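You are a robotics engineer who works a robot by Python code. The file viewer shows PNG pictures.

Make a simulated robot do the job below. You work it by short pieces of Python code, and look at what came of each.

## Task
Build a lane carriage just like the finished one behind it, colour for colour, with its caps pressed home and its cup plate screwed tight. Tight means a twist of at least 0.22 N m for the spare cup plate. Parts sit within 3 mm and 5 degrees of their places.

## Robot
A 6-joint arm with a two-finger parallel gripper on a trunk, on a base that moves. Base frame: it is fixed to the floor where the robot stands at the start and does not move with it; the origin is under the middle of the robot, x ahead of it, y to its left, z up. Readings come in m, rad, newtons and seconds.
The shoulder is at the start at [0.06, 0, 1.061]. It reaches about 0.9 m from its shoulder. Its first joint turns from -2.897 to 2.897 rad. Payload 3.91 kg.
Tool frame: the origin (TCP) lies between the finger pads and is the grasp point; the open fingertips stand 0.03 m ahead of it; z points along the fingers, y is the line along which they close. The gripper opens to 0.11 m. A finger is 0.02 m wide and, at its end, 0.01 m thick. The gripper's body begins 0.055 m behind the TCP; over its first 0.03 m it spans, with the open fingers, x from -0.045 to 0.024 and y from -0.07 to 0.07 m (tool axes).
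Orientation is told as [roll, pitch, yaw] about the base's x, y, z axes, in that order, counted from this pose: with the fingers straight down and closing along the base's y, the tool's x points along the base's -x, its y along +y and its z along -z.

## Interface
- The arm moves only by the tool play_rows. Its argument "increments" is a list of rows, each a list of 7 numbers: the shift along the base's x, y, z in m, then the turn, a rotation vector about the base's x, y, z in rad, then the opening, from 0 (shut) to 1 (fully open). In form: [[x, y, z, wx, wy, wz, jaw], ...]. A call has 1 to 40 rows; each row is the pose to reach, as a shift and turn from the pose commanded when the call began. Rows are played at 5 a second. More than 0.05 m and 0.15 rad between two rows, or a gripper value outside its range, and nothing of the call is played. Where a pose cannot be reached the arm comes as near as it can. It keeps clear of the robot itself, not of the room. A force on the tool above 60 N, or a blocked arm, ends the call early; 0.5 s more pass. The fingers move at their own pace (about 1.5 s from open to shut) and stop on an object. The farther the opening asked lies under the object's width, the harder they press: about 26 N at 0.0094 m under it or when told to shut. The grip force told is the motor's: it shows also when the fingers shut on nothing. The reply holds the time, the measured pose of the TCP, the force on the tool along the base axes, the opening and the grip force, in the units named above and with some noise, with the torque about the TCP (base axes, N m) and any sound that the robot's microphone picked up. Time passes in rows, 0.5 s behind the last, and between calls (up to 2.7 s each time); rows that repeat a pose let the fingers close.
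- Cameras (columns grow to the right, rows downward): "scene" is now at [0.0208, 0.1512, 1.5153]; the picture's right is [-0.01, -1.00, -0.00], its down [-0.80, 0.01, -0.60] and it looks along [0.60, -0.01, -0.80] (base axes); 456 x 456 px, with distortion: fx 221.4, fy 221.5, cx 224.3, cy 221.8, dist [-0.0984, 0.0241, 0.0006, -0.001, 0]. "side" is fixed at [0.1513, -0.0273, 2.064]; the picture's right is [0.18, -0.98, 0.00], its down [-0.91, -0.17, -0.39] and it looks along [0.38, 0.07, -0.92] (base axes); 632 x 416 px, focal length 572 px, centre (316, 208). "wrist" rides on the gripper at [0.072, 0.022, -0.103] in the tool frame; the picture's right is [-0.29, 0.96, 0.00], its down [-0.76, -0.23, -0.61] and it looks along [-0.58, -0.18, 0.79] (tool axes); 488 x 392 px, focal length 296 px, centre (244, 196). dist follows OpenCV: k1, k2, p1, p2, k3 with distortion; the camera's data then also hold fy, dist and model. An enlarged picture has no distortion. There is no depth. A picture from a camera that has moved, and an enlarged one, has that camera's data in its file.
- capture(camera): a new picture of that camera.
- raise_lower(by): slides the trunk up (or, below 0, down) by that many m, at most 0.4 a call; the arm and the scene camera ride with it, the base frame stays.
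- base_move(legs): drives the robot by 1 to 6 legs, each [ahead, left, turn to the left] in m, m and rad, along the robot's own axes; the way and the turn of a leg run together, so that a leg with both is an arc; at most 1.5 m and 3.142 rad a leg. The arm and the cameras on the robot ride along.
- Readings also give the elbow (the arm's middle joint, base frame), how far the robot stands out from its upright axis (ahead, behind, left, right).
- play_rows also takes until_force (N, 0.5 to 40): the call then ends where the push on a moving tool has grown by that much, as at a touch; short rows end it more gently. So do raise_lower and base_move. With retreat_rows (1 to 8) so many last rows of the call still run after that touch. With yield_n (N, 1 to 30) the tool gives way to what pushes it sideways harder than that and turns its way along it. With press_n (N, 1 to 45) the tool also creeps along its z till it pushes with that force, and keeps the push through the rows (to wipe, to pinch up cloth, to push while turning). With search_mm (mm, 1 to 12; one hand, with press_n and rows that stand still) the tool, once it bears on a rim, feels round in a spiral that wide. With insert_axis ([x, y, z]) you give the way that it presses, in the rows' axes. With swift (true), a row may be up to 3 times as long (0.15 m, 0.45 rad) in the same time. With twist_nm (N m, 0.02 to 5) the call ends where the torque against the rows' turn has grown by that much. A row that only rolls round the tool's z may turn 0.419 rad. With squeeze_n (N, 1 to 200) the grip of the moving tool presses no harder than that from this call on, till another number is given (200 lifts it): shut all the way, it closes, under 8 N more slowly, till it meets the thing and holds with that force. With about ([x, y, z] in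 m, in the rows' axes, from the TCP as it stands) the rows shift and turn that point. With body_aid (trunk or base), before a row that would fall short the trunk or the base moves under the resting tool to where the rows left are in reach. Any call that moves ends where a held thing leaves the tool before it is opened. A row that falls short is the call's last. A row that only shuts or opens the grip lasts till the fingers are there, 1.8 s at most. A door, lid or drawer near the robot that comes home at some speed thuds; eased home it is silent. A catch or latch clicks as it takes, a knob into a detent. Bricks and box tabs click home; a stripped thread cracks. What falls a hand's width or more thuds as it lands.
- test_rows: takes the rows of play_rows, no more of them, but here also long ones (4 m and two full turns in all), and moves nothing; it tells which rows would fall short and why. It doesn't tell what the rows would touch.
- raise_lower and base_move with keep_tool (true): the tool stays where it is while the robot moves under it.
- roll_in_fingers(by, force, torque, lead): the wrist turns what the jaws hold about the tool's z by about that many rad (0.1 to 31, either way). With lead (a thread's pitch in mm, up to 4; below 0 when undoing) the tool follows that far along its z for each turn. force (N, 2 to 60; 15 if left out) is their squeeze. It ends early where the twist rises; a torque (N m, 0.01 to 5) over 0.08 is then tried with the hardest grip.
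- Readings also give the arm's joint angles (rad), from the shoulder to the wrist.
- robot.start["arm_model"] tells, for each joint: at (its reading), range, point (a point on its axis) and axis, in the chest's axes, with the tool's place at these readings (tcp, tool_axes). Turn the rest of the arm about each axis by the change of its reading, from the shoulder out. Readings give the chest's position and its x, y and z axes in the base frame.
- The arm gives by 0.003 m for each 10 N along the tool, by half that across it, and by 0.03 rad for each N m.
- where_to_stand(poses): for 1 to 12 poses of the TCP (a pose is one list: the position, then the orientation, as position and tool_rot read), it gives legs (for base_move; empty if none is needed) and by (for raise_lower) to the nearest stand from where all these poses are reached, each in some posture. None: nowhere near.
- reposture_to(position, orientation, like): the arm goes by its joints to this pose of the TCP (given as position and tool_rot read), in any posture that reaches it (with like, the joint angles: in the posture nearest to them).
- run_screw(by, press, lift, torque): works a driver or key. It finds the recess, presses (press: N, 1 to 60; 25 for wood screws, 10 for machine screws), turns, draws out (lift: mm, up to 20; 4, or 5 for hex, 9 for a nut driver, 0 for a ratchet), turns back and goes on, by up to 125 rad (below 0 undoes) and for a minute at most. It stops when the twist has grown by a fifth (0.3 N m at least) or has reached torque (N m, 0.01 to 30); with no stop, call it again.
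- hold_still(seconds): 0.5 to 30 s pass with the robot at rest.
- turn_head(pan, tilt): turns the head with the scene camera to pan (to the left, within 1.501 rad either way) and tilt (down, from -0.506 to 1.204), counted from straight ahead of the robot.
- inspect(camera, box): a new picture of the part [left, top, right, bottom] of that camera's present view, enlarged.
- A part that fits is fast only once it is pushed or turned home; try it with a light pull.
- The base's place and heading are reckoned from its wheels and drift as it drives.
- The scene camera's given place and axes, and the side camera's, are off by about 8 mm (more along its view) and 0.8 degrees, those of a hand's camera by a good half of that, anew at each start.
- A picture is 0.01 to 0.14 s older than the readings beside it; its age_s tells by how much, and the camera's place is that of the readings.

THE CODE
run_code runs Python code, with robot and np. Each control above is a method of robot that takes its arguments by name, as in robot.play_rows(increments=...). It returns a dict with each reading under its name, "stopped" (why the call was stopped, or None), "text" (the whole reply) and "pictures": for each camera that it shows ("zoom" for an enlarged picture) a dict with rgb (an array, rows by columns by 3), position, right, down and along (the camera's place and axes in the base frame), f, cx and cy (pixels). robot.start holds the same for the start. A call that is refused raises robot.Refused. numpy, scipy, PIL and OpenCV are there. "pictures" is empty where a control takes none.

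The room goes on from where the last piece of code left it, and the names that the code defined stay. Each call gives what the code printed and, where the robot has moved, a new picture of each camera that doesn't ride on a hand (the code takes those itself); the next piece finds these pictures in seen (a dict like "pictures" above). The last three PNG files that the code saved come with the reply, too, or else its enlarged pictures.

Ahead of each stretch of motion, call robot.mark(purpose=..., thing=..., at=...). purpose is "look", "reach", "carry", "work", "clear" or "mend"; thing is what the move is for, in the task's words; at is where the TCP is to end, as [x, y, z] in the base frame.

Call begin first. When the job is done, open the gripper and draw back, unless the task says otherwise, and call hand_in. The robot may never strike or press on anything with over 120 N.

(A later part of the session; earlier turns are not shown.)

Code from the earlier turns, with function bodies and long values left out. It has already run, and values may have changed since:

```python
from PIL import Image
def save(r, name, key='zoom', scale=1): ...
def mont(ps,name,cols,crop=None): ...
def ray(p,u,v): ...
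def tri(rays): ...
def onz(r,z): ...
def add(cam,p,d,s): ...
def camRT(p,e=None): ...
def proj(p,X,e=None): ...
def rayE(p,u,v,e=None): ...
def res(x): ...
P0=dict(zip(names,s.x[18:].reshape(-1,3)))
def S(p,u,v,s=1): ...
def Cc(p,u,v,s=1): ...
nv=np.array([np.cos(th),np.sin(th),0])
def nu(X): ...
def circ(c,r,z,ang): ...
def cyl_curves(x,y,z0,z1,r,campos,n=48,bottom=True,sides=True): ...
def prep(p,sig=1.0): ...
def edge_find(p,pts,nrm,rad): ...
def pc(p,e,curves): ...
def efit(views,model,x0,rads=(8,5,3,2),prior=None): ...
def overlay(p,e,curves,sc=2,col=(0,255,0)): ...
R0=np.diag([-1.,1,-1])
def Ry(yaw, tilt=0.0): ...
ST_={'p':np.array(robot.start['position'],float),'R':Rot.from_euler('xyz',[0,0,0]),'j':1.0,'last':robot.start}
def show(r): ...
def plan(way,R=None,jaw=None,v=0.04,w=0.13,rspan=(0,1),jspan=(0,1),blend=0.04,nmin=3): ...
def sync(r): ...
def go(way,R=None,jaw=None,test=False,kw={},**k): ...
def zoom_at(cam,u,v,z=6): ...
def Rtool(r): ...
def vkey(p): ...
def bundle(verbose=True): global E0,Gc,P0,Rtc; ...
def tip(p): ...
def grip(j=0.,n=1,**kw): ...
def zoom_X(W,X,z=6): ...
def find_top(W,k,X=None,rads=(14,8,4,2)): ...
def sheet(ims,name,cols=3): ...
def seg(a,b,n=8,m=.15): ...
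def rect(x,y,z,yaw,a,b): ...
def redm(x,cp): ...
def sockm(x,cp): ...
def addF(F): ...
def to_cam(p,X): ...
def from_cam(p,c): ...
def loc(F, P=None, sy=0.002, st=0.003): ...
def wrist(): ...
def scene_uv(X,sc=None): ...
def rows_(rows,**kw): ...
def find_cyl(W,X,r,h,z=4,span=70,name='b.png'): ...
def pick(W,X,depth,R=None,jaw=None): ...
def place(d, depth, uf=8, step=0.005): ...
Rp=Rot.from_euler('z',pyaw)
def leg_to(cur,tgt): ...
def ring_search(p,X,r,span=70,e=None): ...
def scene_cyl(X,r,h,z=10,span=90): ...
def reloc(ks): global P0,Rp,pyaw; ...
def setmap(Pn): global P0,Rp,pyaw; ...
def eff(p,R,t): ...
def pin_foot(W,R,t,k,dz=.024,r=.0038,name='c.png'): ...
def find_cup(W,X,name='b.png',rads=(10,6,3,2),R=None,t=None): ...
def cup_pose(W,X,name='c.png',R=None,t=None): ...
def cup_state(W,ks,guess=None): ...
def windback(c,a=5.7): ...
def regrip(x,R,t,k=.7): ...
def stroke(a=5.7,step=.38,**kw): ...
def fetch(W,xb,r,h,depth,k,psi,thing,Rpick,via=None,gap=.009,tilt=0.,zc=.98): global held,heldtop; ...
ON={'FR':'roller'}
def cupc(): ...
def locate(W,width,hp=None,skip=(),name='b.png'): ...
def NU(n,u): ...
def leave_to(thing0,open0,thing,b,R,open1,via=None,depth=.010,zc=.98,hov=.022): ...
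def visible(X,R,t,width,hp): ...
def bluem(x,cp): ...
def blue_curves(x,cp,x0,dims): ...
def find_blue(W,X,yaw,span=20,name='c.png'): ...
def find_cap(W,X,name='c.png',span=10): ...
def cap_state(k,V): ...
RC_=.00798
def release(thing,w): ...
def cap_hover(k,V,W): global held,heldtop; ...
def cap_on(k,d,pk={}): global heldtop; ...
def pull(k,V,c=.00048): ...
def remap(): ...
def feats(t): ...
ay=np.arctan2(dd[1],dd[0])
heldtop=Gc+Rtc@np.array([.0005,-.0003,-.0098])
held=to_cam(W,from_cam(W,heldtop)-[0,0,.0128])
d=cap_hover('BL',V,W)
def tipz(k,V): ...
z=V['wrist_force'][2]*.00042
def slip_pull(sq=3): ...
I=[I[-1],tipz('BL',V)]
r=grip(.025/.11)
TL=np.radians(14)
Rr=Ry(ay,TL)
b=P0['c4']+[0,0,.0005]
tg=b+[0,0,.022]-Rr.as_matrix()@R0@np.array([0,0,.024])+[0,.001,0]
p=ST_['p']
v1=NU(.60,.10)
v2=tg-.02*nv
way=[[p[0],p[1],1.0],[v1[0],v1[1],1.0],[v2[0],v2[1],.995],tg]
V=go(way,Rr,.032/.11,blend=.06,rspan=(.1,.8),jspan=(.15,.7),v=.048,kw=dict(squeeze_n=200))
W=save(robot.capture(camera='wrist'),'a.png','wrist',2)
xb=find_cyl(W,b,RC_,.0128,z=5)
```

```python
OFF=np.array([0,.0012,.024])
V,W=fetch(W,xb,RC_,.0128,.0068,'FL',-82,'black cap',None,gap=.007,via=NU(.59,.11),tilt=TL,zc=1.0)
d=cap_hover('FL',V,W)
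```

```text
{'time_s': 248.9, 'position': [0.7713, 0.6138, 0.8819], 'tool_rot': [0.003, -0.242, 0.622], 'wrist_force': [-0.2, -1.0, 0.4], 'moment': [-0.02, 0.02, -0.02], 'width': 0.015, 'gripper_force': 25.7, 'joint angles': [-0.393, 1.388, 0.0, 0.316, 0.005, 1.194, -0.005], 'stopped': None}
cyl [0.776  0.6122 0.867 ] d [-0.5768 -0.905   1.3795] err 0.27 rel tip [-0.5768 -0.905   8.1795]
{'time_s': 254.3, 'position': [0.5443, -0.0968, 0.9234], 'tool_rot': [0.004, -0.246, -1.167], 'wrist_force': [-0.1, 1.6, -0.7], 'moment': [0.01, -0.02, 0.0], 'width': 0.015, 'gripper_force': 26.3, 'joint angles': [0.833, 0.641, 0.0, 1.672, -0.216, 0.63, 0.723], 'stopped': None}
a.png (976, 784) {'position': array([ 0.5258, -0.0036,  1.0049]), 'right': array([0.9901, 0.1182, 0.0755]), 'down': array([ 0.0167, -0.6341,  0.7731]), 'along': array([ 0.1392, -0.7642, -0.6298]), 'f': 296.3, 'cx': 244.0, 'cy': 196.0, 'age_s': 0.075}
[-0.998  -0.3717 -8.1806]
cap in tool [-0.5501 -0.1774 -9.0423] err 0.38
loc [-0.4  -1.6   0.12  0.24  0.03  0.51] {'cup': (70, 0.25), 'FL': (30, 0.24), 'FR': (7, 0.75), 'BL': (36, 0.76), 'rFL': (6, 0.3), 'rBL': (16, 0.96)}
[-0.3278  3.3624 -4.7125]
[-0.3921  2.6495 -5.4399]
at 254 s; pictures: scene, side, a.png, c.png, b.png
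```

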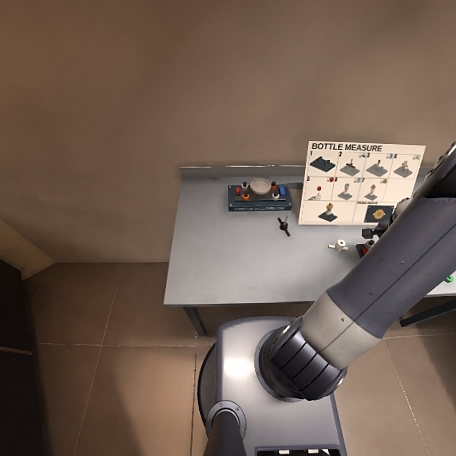

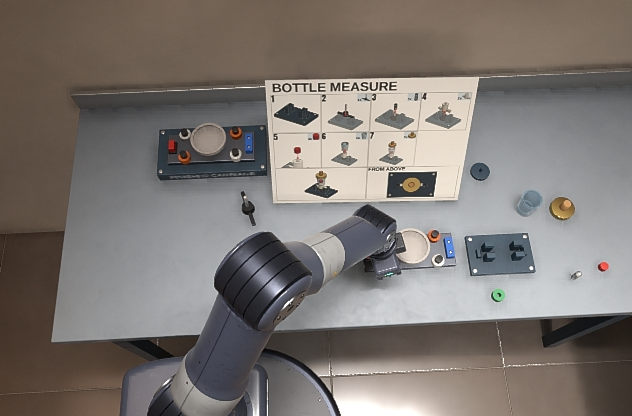

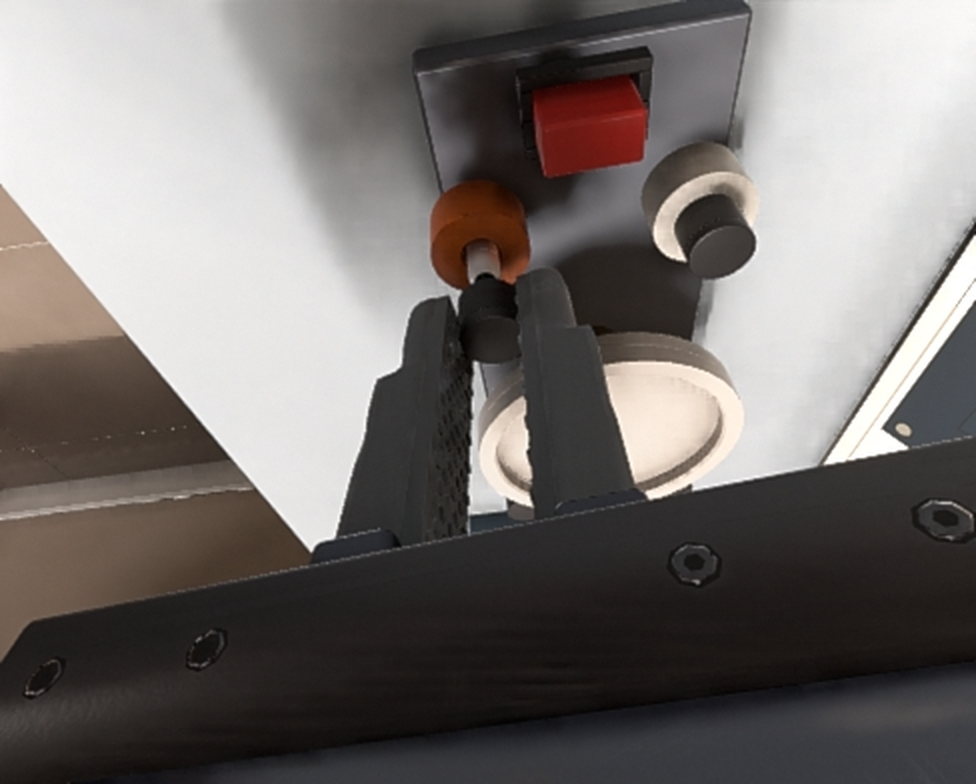

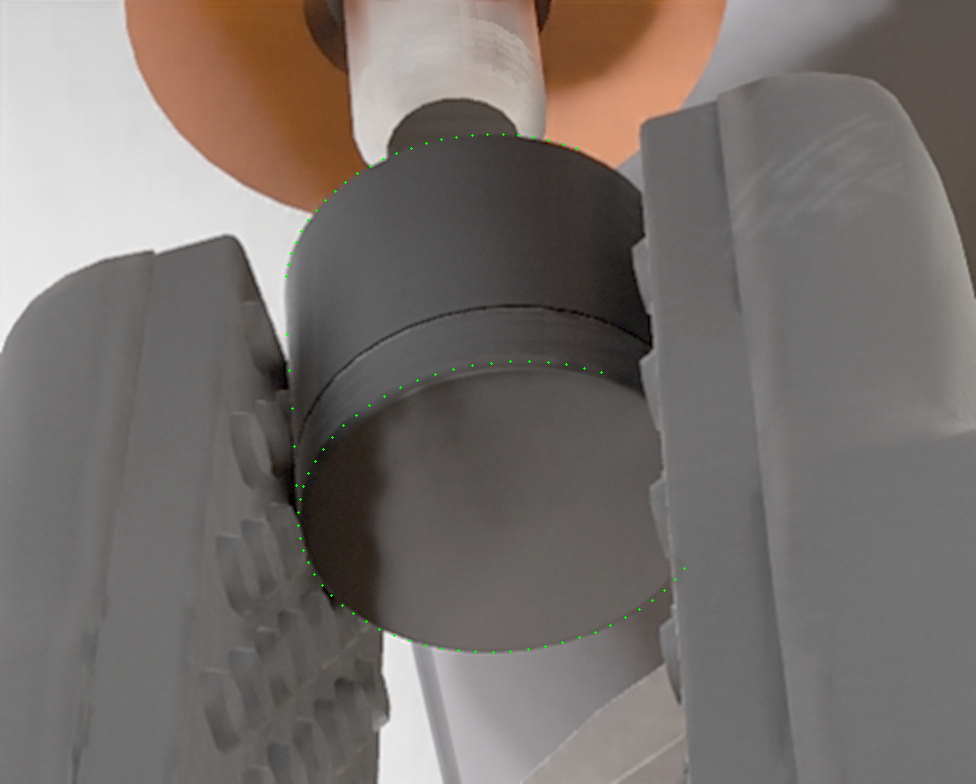

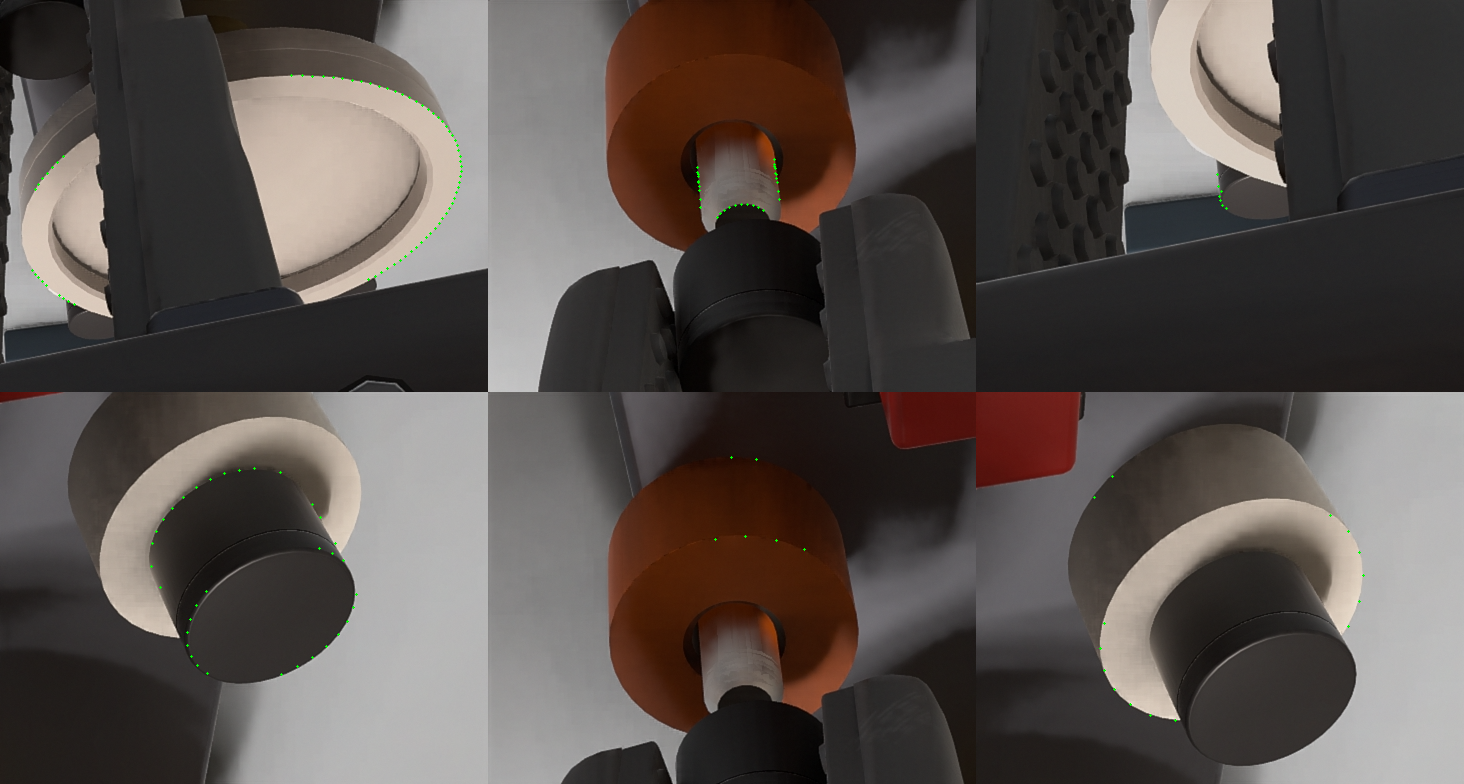

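```python
d=Rp.apply([-.00035,.0029,-.0051])
V=place(d,.0095,uf=6,step=.0025)
W,R,t,top=cap_state('FL',V)
assert top[2]-P0['pFL'][2]<.032
robot.mark(purpose='work',thing='black cap',at=(np.array(V['position'])-[0,0,.002]).tolist())
z=max(.004,(22-V['wrist_force'][2])*.00042+.0015)
V=rows_([[0,0,-z*f] for f in (.25,.5,.75,1,1)])
W,R,t,top=cap_state('FL',V)
```

```text
{'time_s': 256.6, 'position': [0.5414, -0.0939, 0.9091], 'tool_rot': [0.006, -0.252, -1.168], 'wrist_force': [1.7, -2.9, 1.8], 'moment': [-0.06, -0.07, 0.01], 'width': 0.015, 'gripper_force': 26.2, 'joint angles': [0.827, 0.66, 0.0, 1.695, -0.236, 0.581, 0.749], 'stopped': "stopped in row 7: the force on the tool changed by as much as was asked; the commanded pose now lies on the row's line, as far along as the tool got"}
['head pan, tilt: [-0.014, 0.923]', "stopped in row 7: the force on the tool changed by as much as was asked; the commanded pose now lies on the row's line, as far along as the tool got"]
cap in tool [-0.662  -0.1678 -8.9045] err 0.3
loc [ 2.27 -2.36 -0.3   0.08 -0.08 -3.13] {'cup': (54, 0.27), 'BL': (24, 1.46), 'rFL': (9, 0.92), 'rBL': (26, 0.21)}
FL cap top above plate 28.76 offset [-0.1056 -0.797 ] by grip-time place [-0.0909 -0.842   7.9139]
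{'time_s': 257.8, 'position': [0.5404, -0.0947, 0.9083], 'tool_rot': [0.003, -0.254, -1.166], 'wrist_force': [0.5, -2.0, 20.6], 'moment': [-0.19, 0.02, 0.01], 'width': 0.015, 'gripper_force': 26.0, 'joint angles': [0.824, 0.668, 0.0, 1.693, -0.248, 0.578, 0.763], 'stopped': None}
['head pan, tilt: [-0.014, 0.923]', 'heard: snap']
cap in tool [-0.9127 -0.1708 -9.4469] err 0.25
loc [-0.41 -2.38 -0.94  0.09  0.04 -0.72] {'cup': (49, 0.28), 'BL': (19, 0.85), 'rFL': (9, 0.45), 'rBL': (28, 0.18)}
FL cap top above plate 27.5 offset [-0.2295 -0.1599] by grip-time place [-0.1768 -0.2622  9.7633]
at 258 s; pictures: scene, side, c.png, b.png
```

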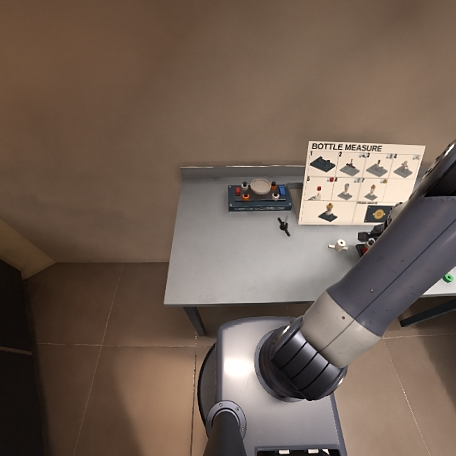

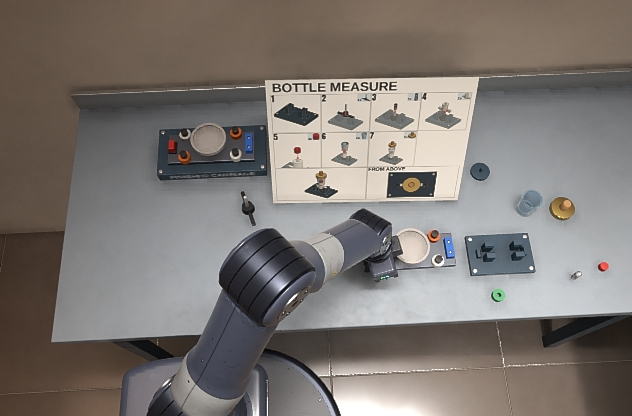

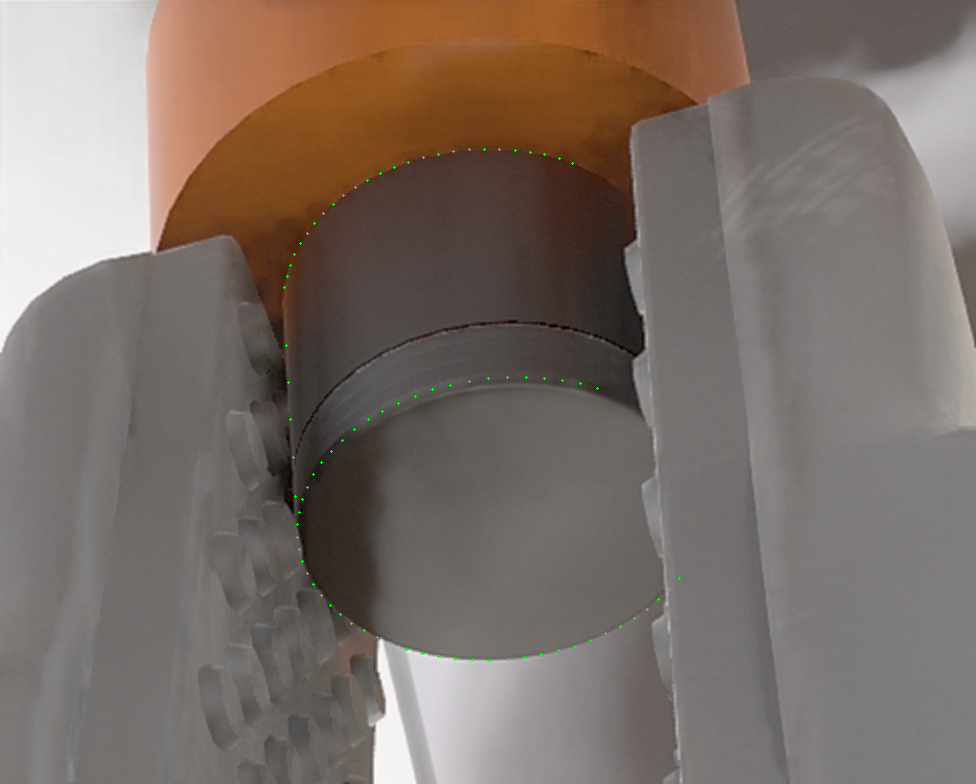

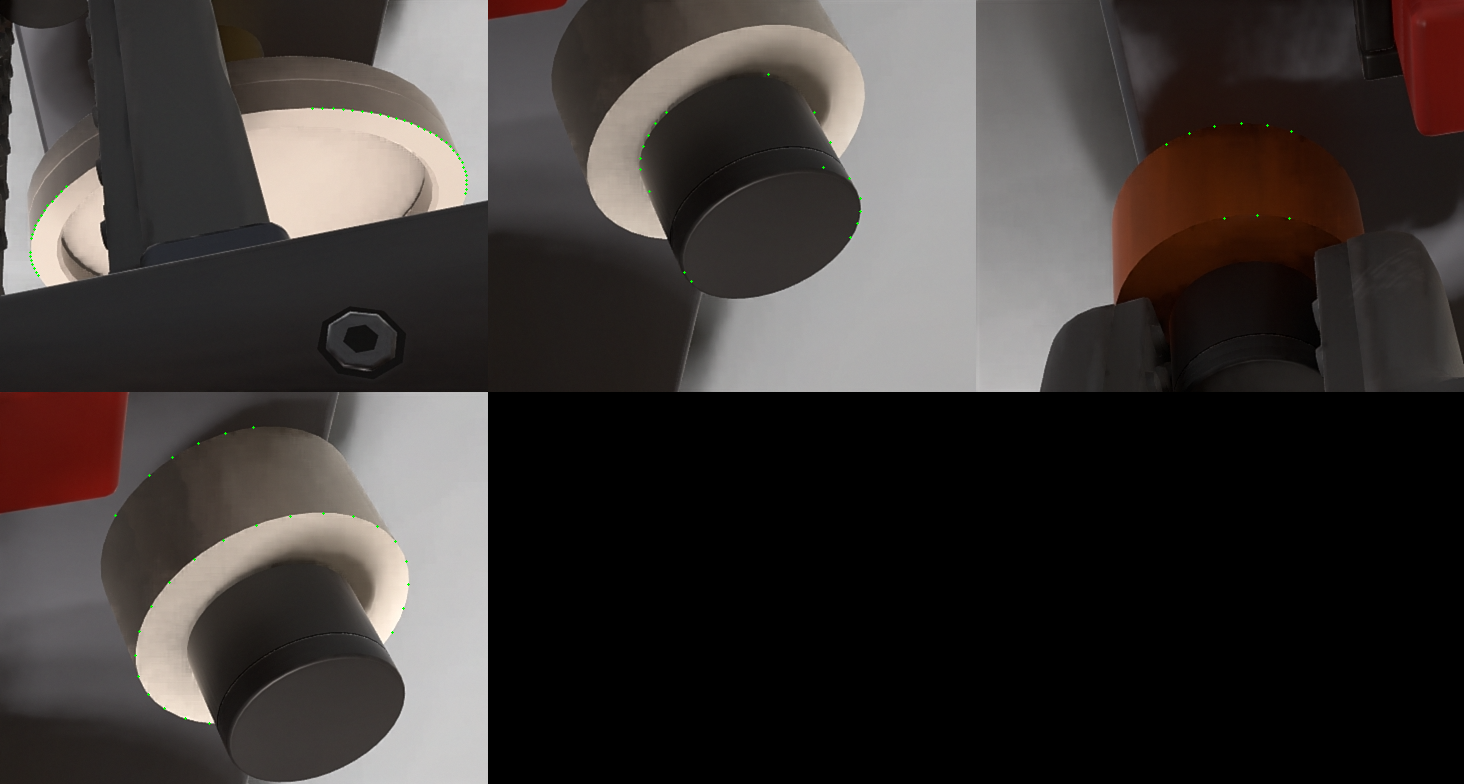

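```python
p=ST_['p'];robot.mark(purpose='work',thing='black cap',at=[p[0],p[1],.915])
z=20.6*.00042; V=rows_([[0,0,z*.4],[0,0,z*.8],[0,0,z]])
V=slip_pull()
W=save(robot.capture(camera='wrist'),'a.png','wrist',2)
```

```text
{'time_s': 258.5, 'position': [0.5406, -0.0949, 0.9084], 'tool_rot': [0.002, -0.247, -1.165], 'wrist_force': [-0.2, -2.9, 1.7], 'moment': [-0.1, -0.01, 0.05], 'width': 0.015, 'gripper_force': 26.3, 'joint angles': [0.826, 0.667, 0.0, 1.689, -0.237, 0.588, 0.75], 'stopped': None}
['head pan, tilt: [-0.014, 0.923]']
{'time_s': 261.0, 'position': [0.5394, -0.093, 0.9155], 'tool_rot': [0.004, -0.241, -1.168], 'wrist_force': [0.5, 1.8, 0.1], 'moment': [0.02, -0.01, 0.06], 'width': 0.016, 'gripper_force': 2.8, 'joint angles': [0.827, 0.649, 0.0, 1.688, -0.223, 0.607, 0.737], 'stopped': None}
['chest axes: [[0.9746, 0.2239, -0.0005], [-0.2239, 0.9746, 0.0003], [0.0006, -0.0002, 1.0]]', 'head pan, tilt: [-0.014, 0.923]', 'heard: pop']
a.png (976, 784) {'position': array([ 0.5238, -0.    ,  0.9981]), 'right': array([0.9905, 0.118 , 0.0716]), 'down': array([ 0.0196, -0.6338,  0.7732]), 'along': array([ 0.1365, -0.7644, -0.6301]), 'f': 296.3, 'cx': 244.0, 'cy': 196.0, 'age_s': 0.084}
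at 261 s; pictures: scene, side, a.png
```

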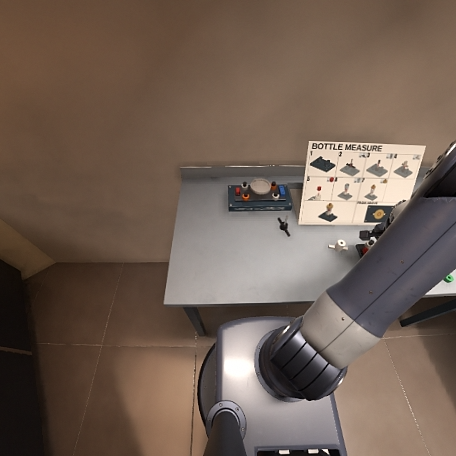

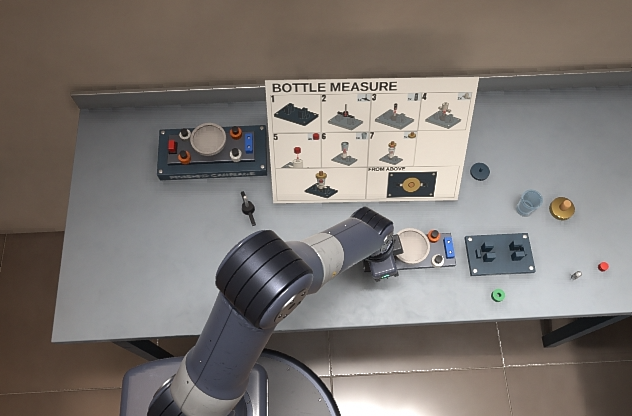

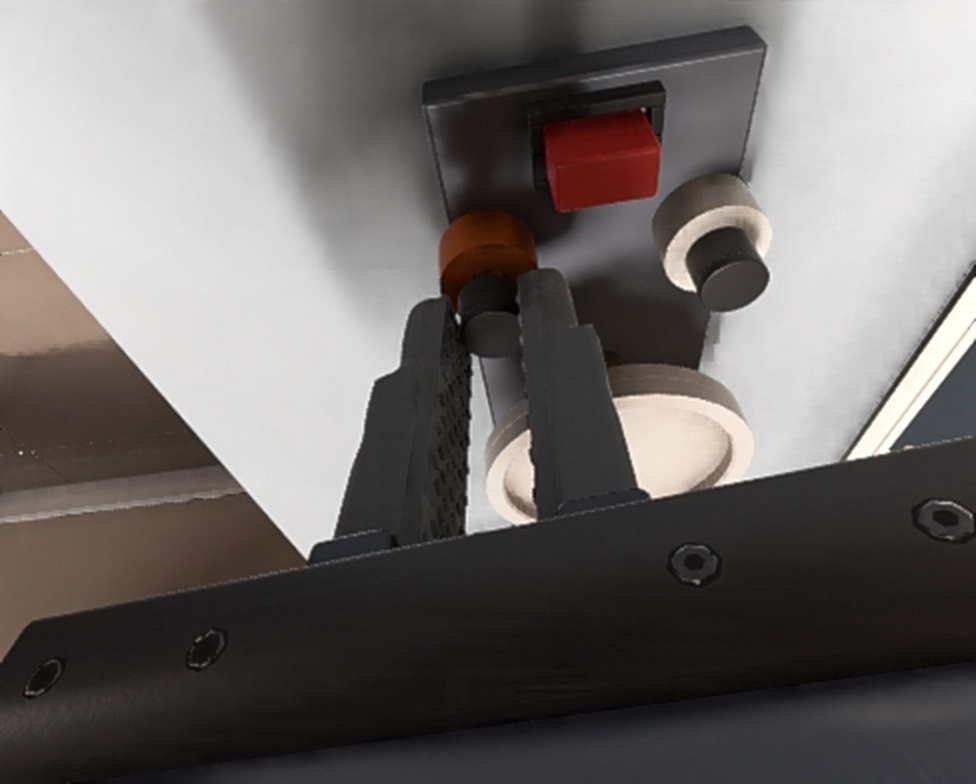

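```python
W,R,t,top=cap_state('FL',V)
print('cap top in tool', Rtc.T@(R.T@(top-t)-Gc)*1e3, 'at grip', Rtc.T@(heldtop-Gc)*1e3)
print('tip above plate',((t+R@Gc)[2]-P0['pFL'][2])*1e3)
from PIL import Image
p=zoom_at('wrist',246,150,5);Image.fromarray((255*(p['rgb']/255.)**.55).astype(np.uint8)).resize((976,784)).save('c.png')
```

```text
cap in tool [-0.9774 -0.2347 -6.1505] err 0.26
loc [ 0.12 -1.6  -0.7   0.09  0.    0.31] {'cup': (66, 0.26), 'BL': (25, 0.93), 'rFL': (14, 0.62), 'rBL': (27, 0.2)}
FL cap top above plate 31.88 offset [ 0.424  -0.1427] by grip-time place [ 0.5825 -1.2653  2.2043]
cap top in tool [-0.9774 -0.2347 -6.1505] at grip [-0.5501 -0.1774 -9.0423]
tip above plate 25.673618449145287
at 261 s; pictures: b.png, c.png
```

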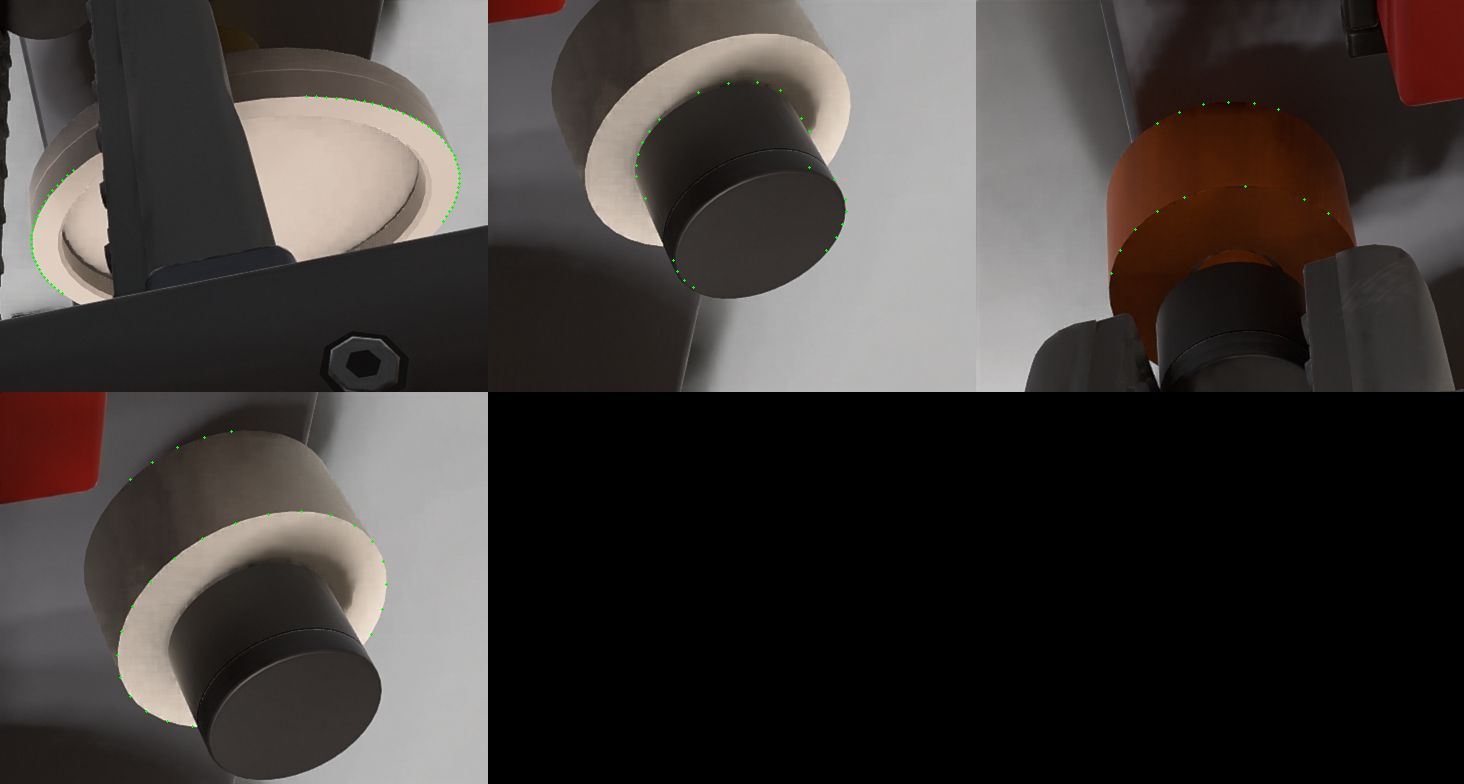

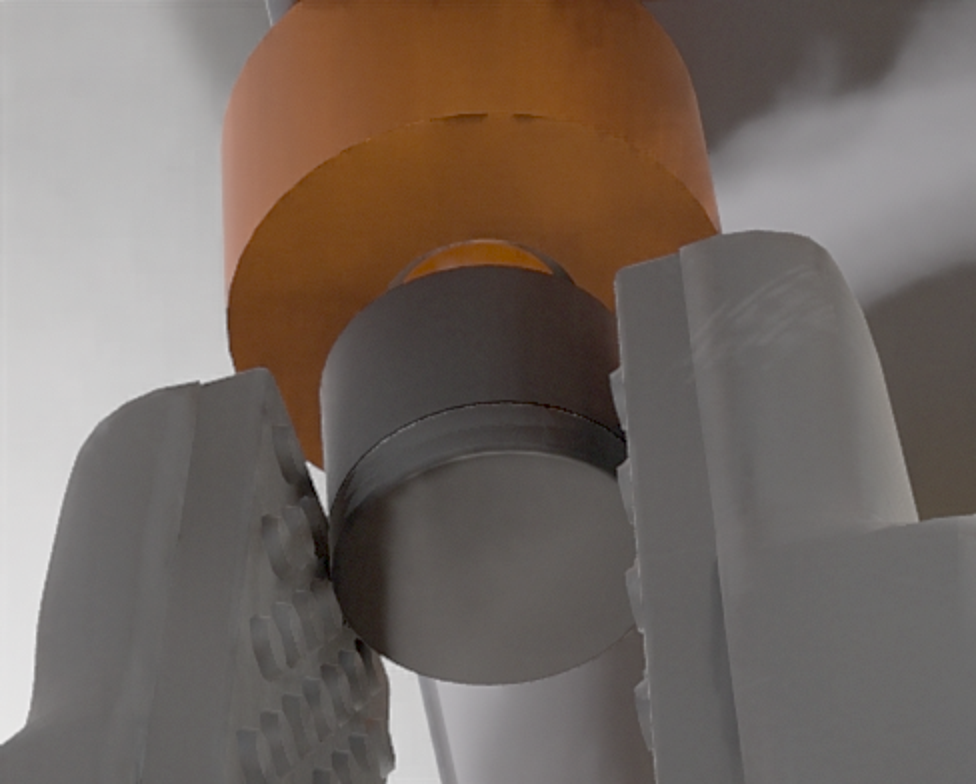

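```python
p=ST_['p'];robot.mark(purpose='mend',thing='black cap',at=[p[0],p[1],p[2]+.011])
h=R.T@(top-t); heldtop=h; held=R.T@(top-[0,0,.0128]-t)
V=rows_([[0,0,0]]*3+[[0,0,.003],[0,0,.007],[0,0,.011]],squeeze_n=200)
W=wrist();d=cap_hover('FL',V,W);print(d)
p=zoom_at('wrist',246,150,4);Image.fromarray((255*(p['rgb']/255.)**.55).astype(np.uint8)).resize((976,784)).save('c.png')
```

```text
{'time_s': 262.5, 'position': [0.5383, -0.0928, 0.9258], 'tool_rot': [0.004, -0.241, -1.168], 'wrist_force': [0.0, 0.0, 0.3], 'moment': [-0.01, 0.01, 0.0], 'width': 0.015, 'gripper_force': 26.6, 'joint angles': [0.827, 0.623, 0.0, 1.688, -0.215, 0.635, 0.726], 'stopped': None}
['head pan, tilt: [-0.014, 0.923]']
[-0.9774 -0.2347 -6.1505]
cap in tool [-1.067  -0.246  -5.9606] err 0.19
loc [ 0.33 -2.6  -0.48 -0.03 -0.02 -1.02] {'cup': (82, 0.23), 'BL': (26, 1.12), 'rFL': (10, 0.81), 'rBL': (27, 0.44)}
[ 1.7915 -1.483  -6.0666]
[ 1.7748 -1.305  -5.9035]
[ 0.0021 -0.0008 -0.0059]
at 263 s; pictures: scene, side, b.png, c.png
```

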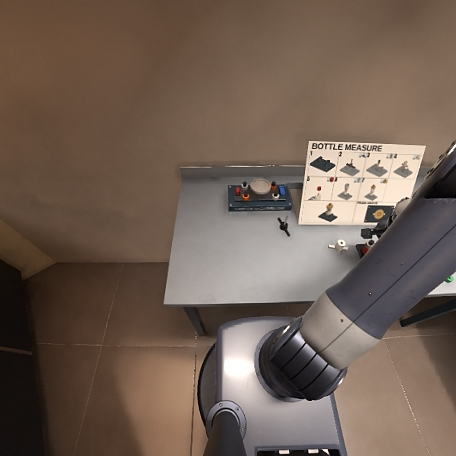

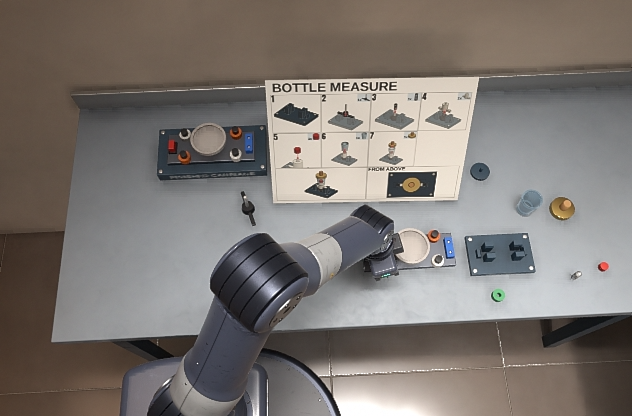

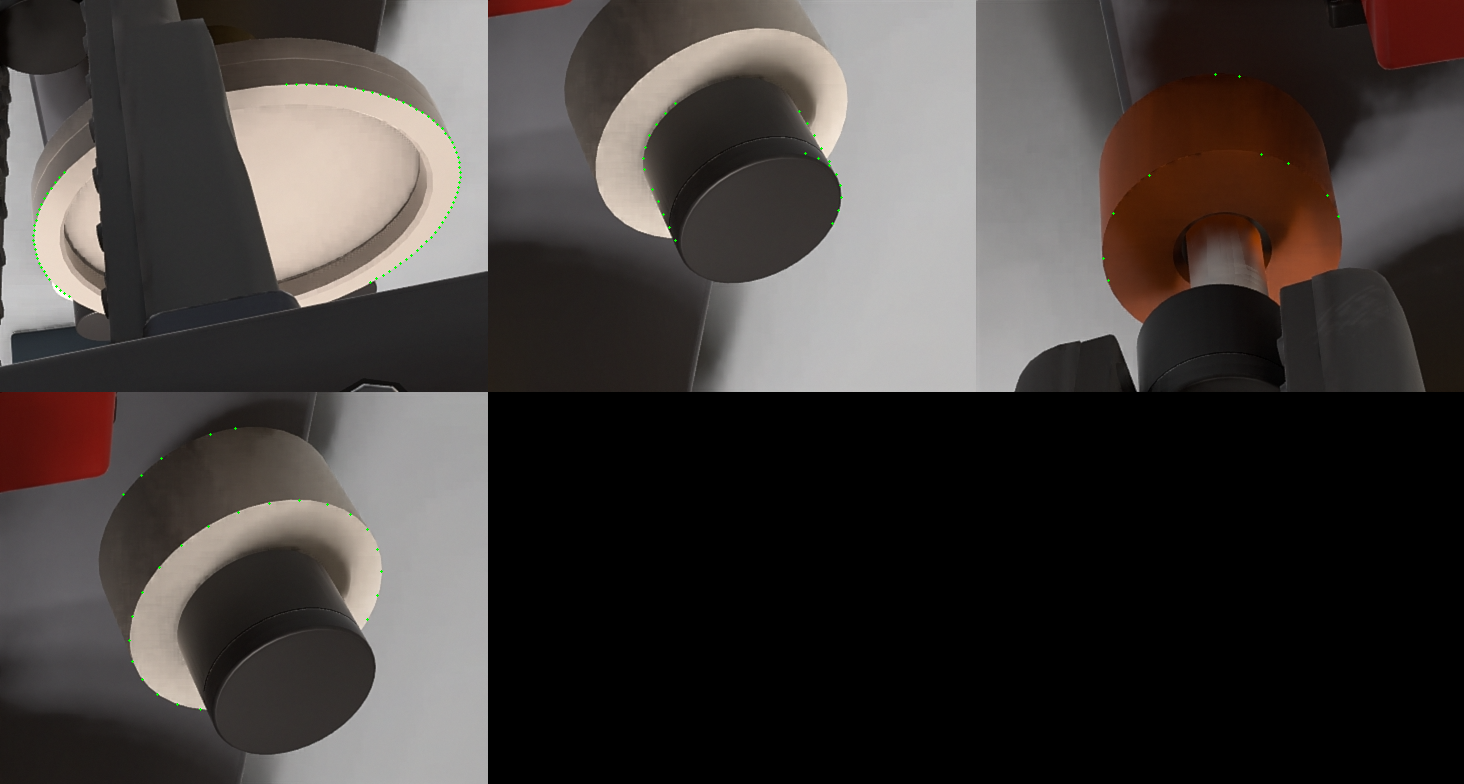

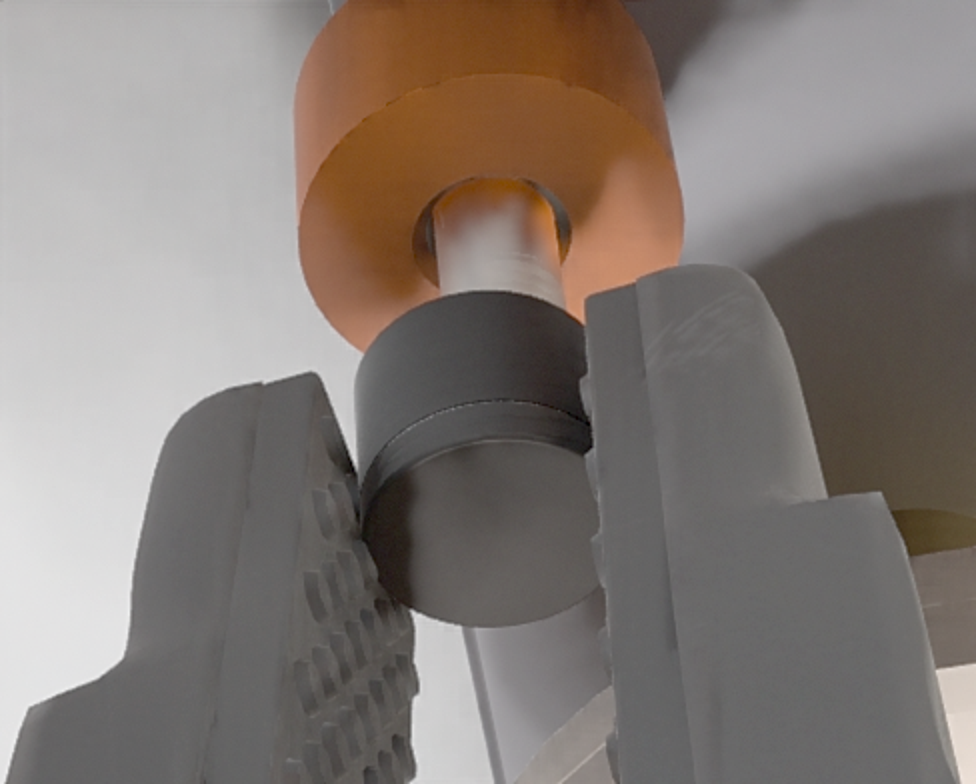

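```python
p=ST_['p'];robot.mark(purpose='mend',thing='black cap',at=[p[0],p[1],.910])
V=rows_([[.0003,0,-.002],[.0005,0,-.0042]])
W=wrist();d=cap_hover('FL',V,W);print(d)
```

```text
{'time_s': 263.3, 'position': [0.5398, -0.0937, 0.9226], 'tool_rot': [0.004, -0.241, -1.168], 'wrist_force': [0.2, 0.2, 0.6], 'moment': [-0.02, -0.02, -0.04], 'width': 0.015, 'gripper_force': 26.0, 'joint angles': [0.827, 0.632, 0.0, 1.686, -0.218, 0.627, 0.73], 'stopped': None}
['head pan, tilt: [-0.014, 0.923]']
[-1.067  -0.246  -5.9606]
cap in tool [-1.0155 -0.2204 -6.0528] err 0.35
loc [-0.41 -2.63  0.36 -0.1   0.01 -0.25] {'cup': (77, 0.32), 'BL': (22, 0.94), 'rFL': (16, 0.35), 'rBL': (28, 0.13)}
[ 0.7695 -0.4297 -2.394 ]
[ 0.7881 -0.513  -2.4711]
[ 0.0009 -0.0003 -0.0025]
at 263 s; pictures: scene, side, c.png, b.png
```

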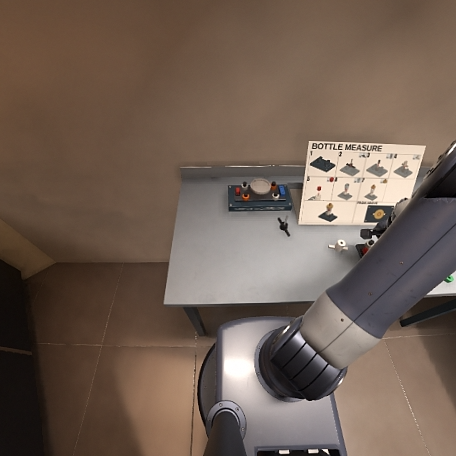

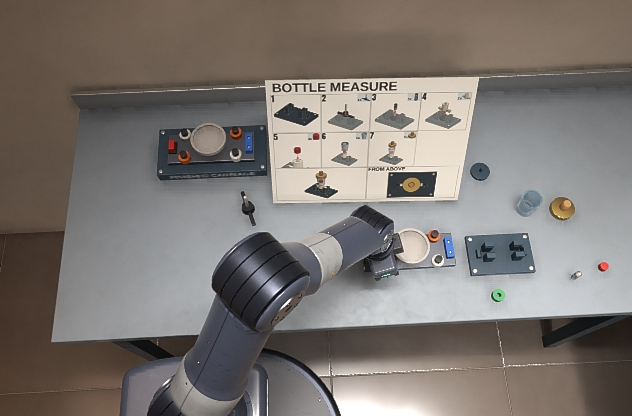

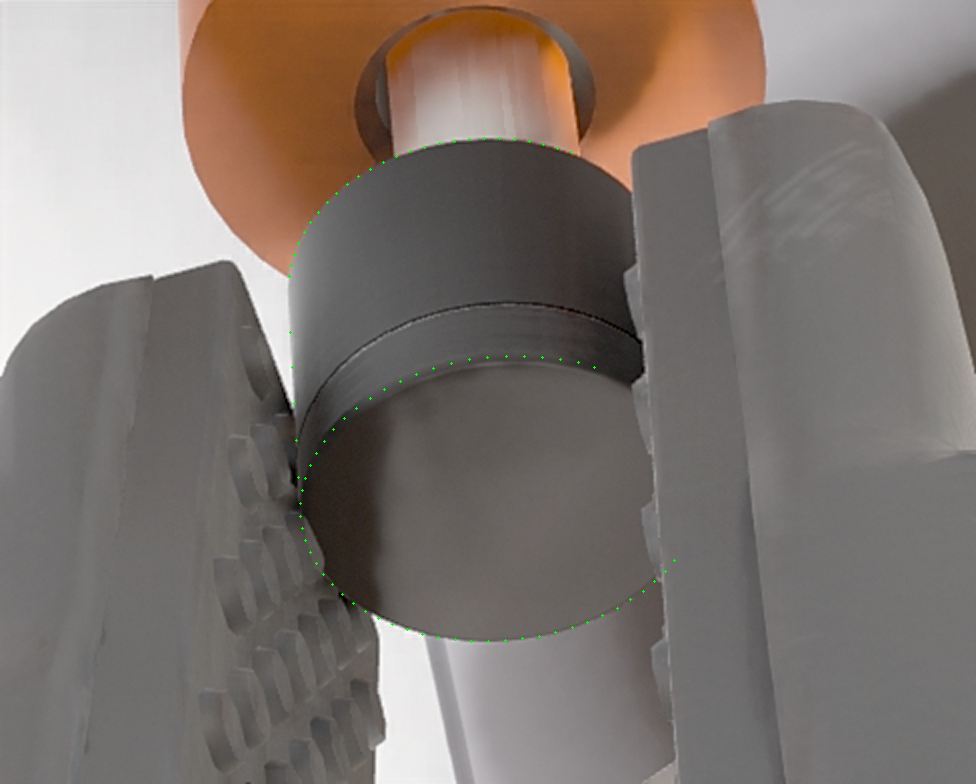

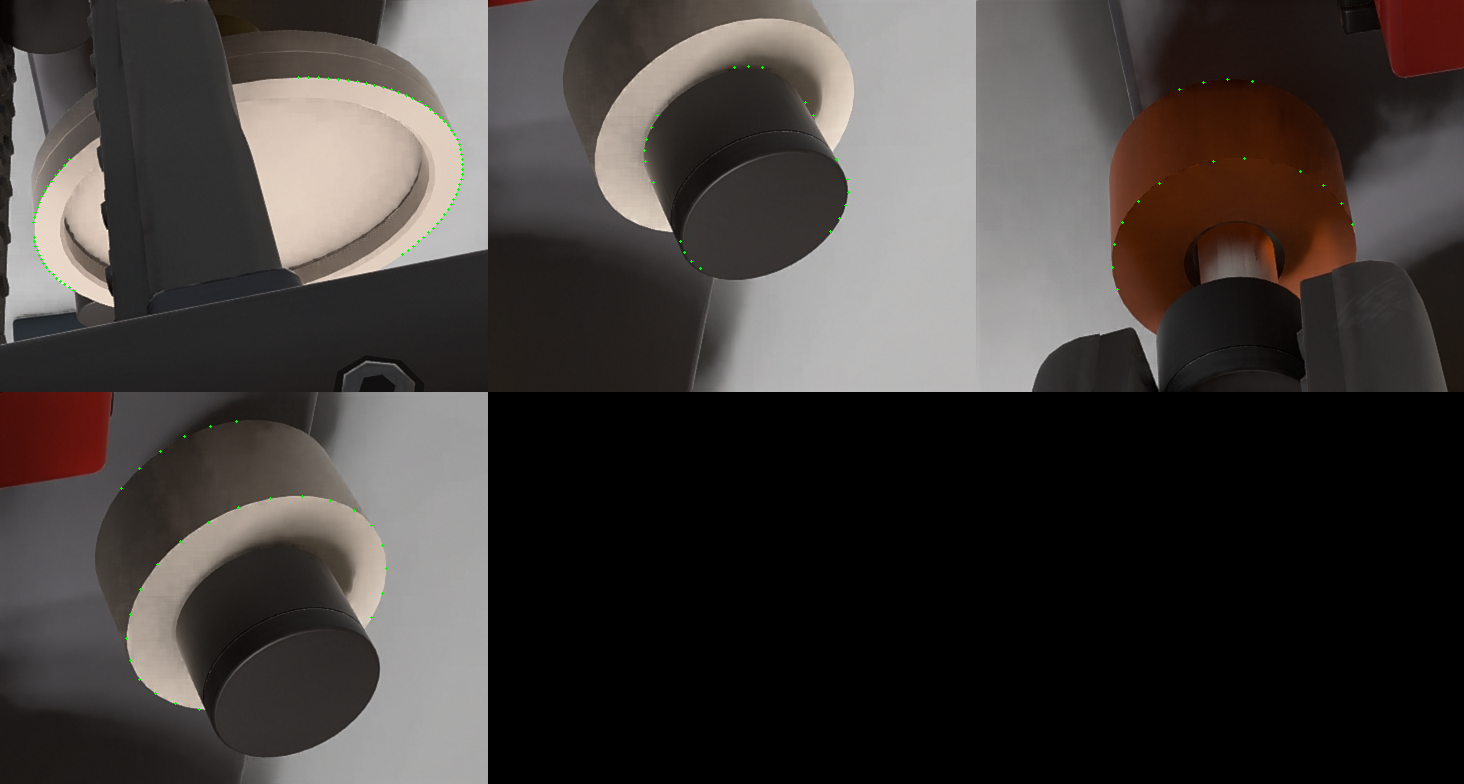

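```python
V=place(d*[.7,.7,1],.0105,uf=8,step=.004)
W,R,t,top=cap_state('FL',V)
```

```text
{'time_s': 264.8, 'position': [0.5408, -0.0942, 0.9114], 'tool_rot': [0.003, -0.243, -1.166], 'wrist_force': [1.1, 1.3, 4.0], 'moment': [0.02, -0.05, 0.01], 'width': 0.0149, 'gripper_force': 25.8, 'joint angles': [0.827, 0.658, 0.0, 1.688, -0.225, 0.599, 0.738], 'stopped': None}
['head pan, tilt: [-0.014, 0.923]']
cap in tool [-1.04   -0.2137 -6.0417] err 0.3
loc [-0.04 -3.22 -0.4   0.06  0.11  2.16] {'cup': (54, 0.25), 'BL': (18, 0.76), 'rFL': (13, 0.42), 'rBL': (27, 0.28)}
FL cap top above plate 28.39 offset [-0.0832  0.5401] by grip-time place [-0.0676  0.5534  8.387 ]
at 265 s; pictures: scene, side, c.png, b.png
```

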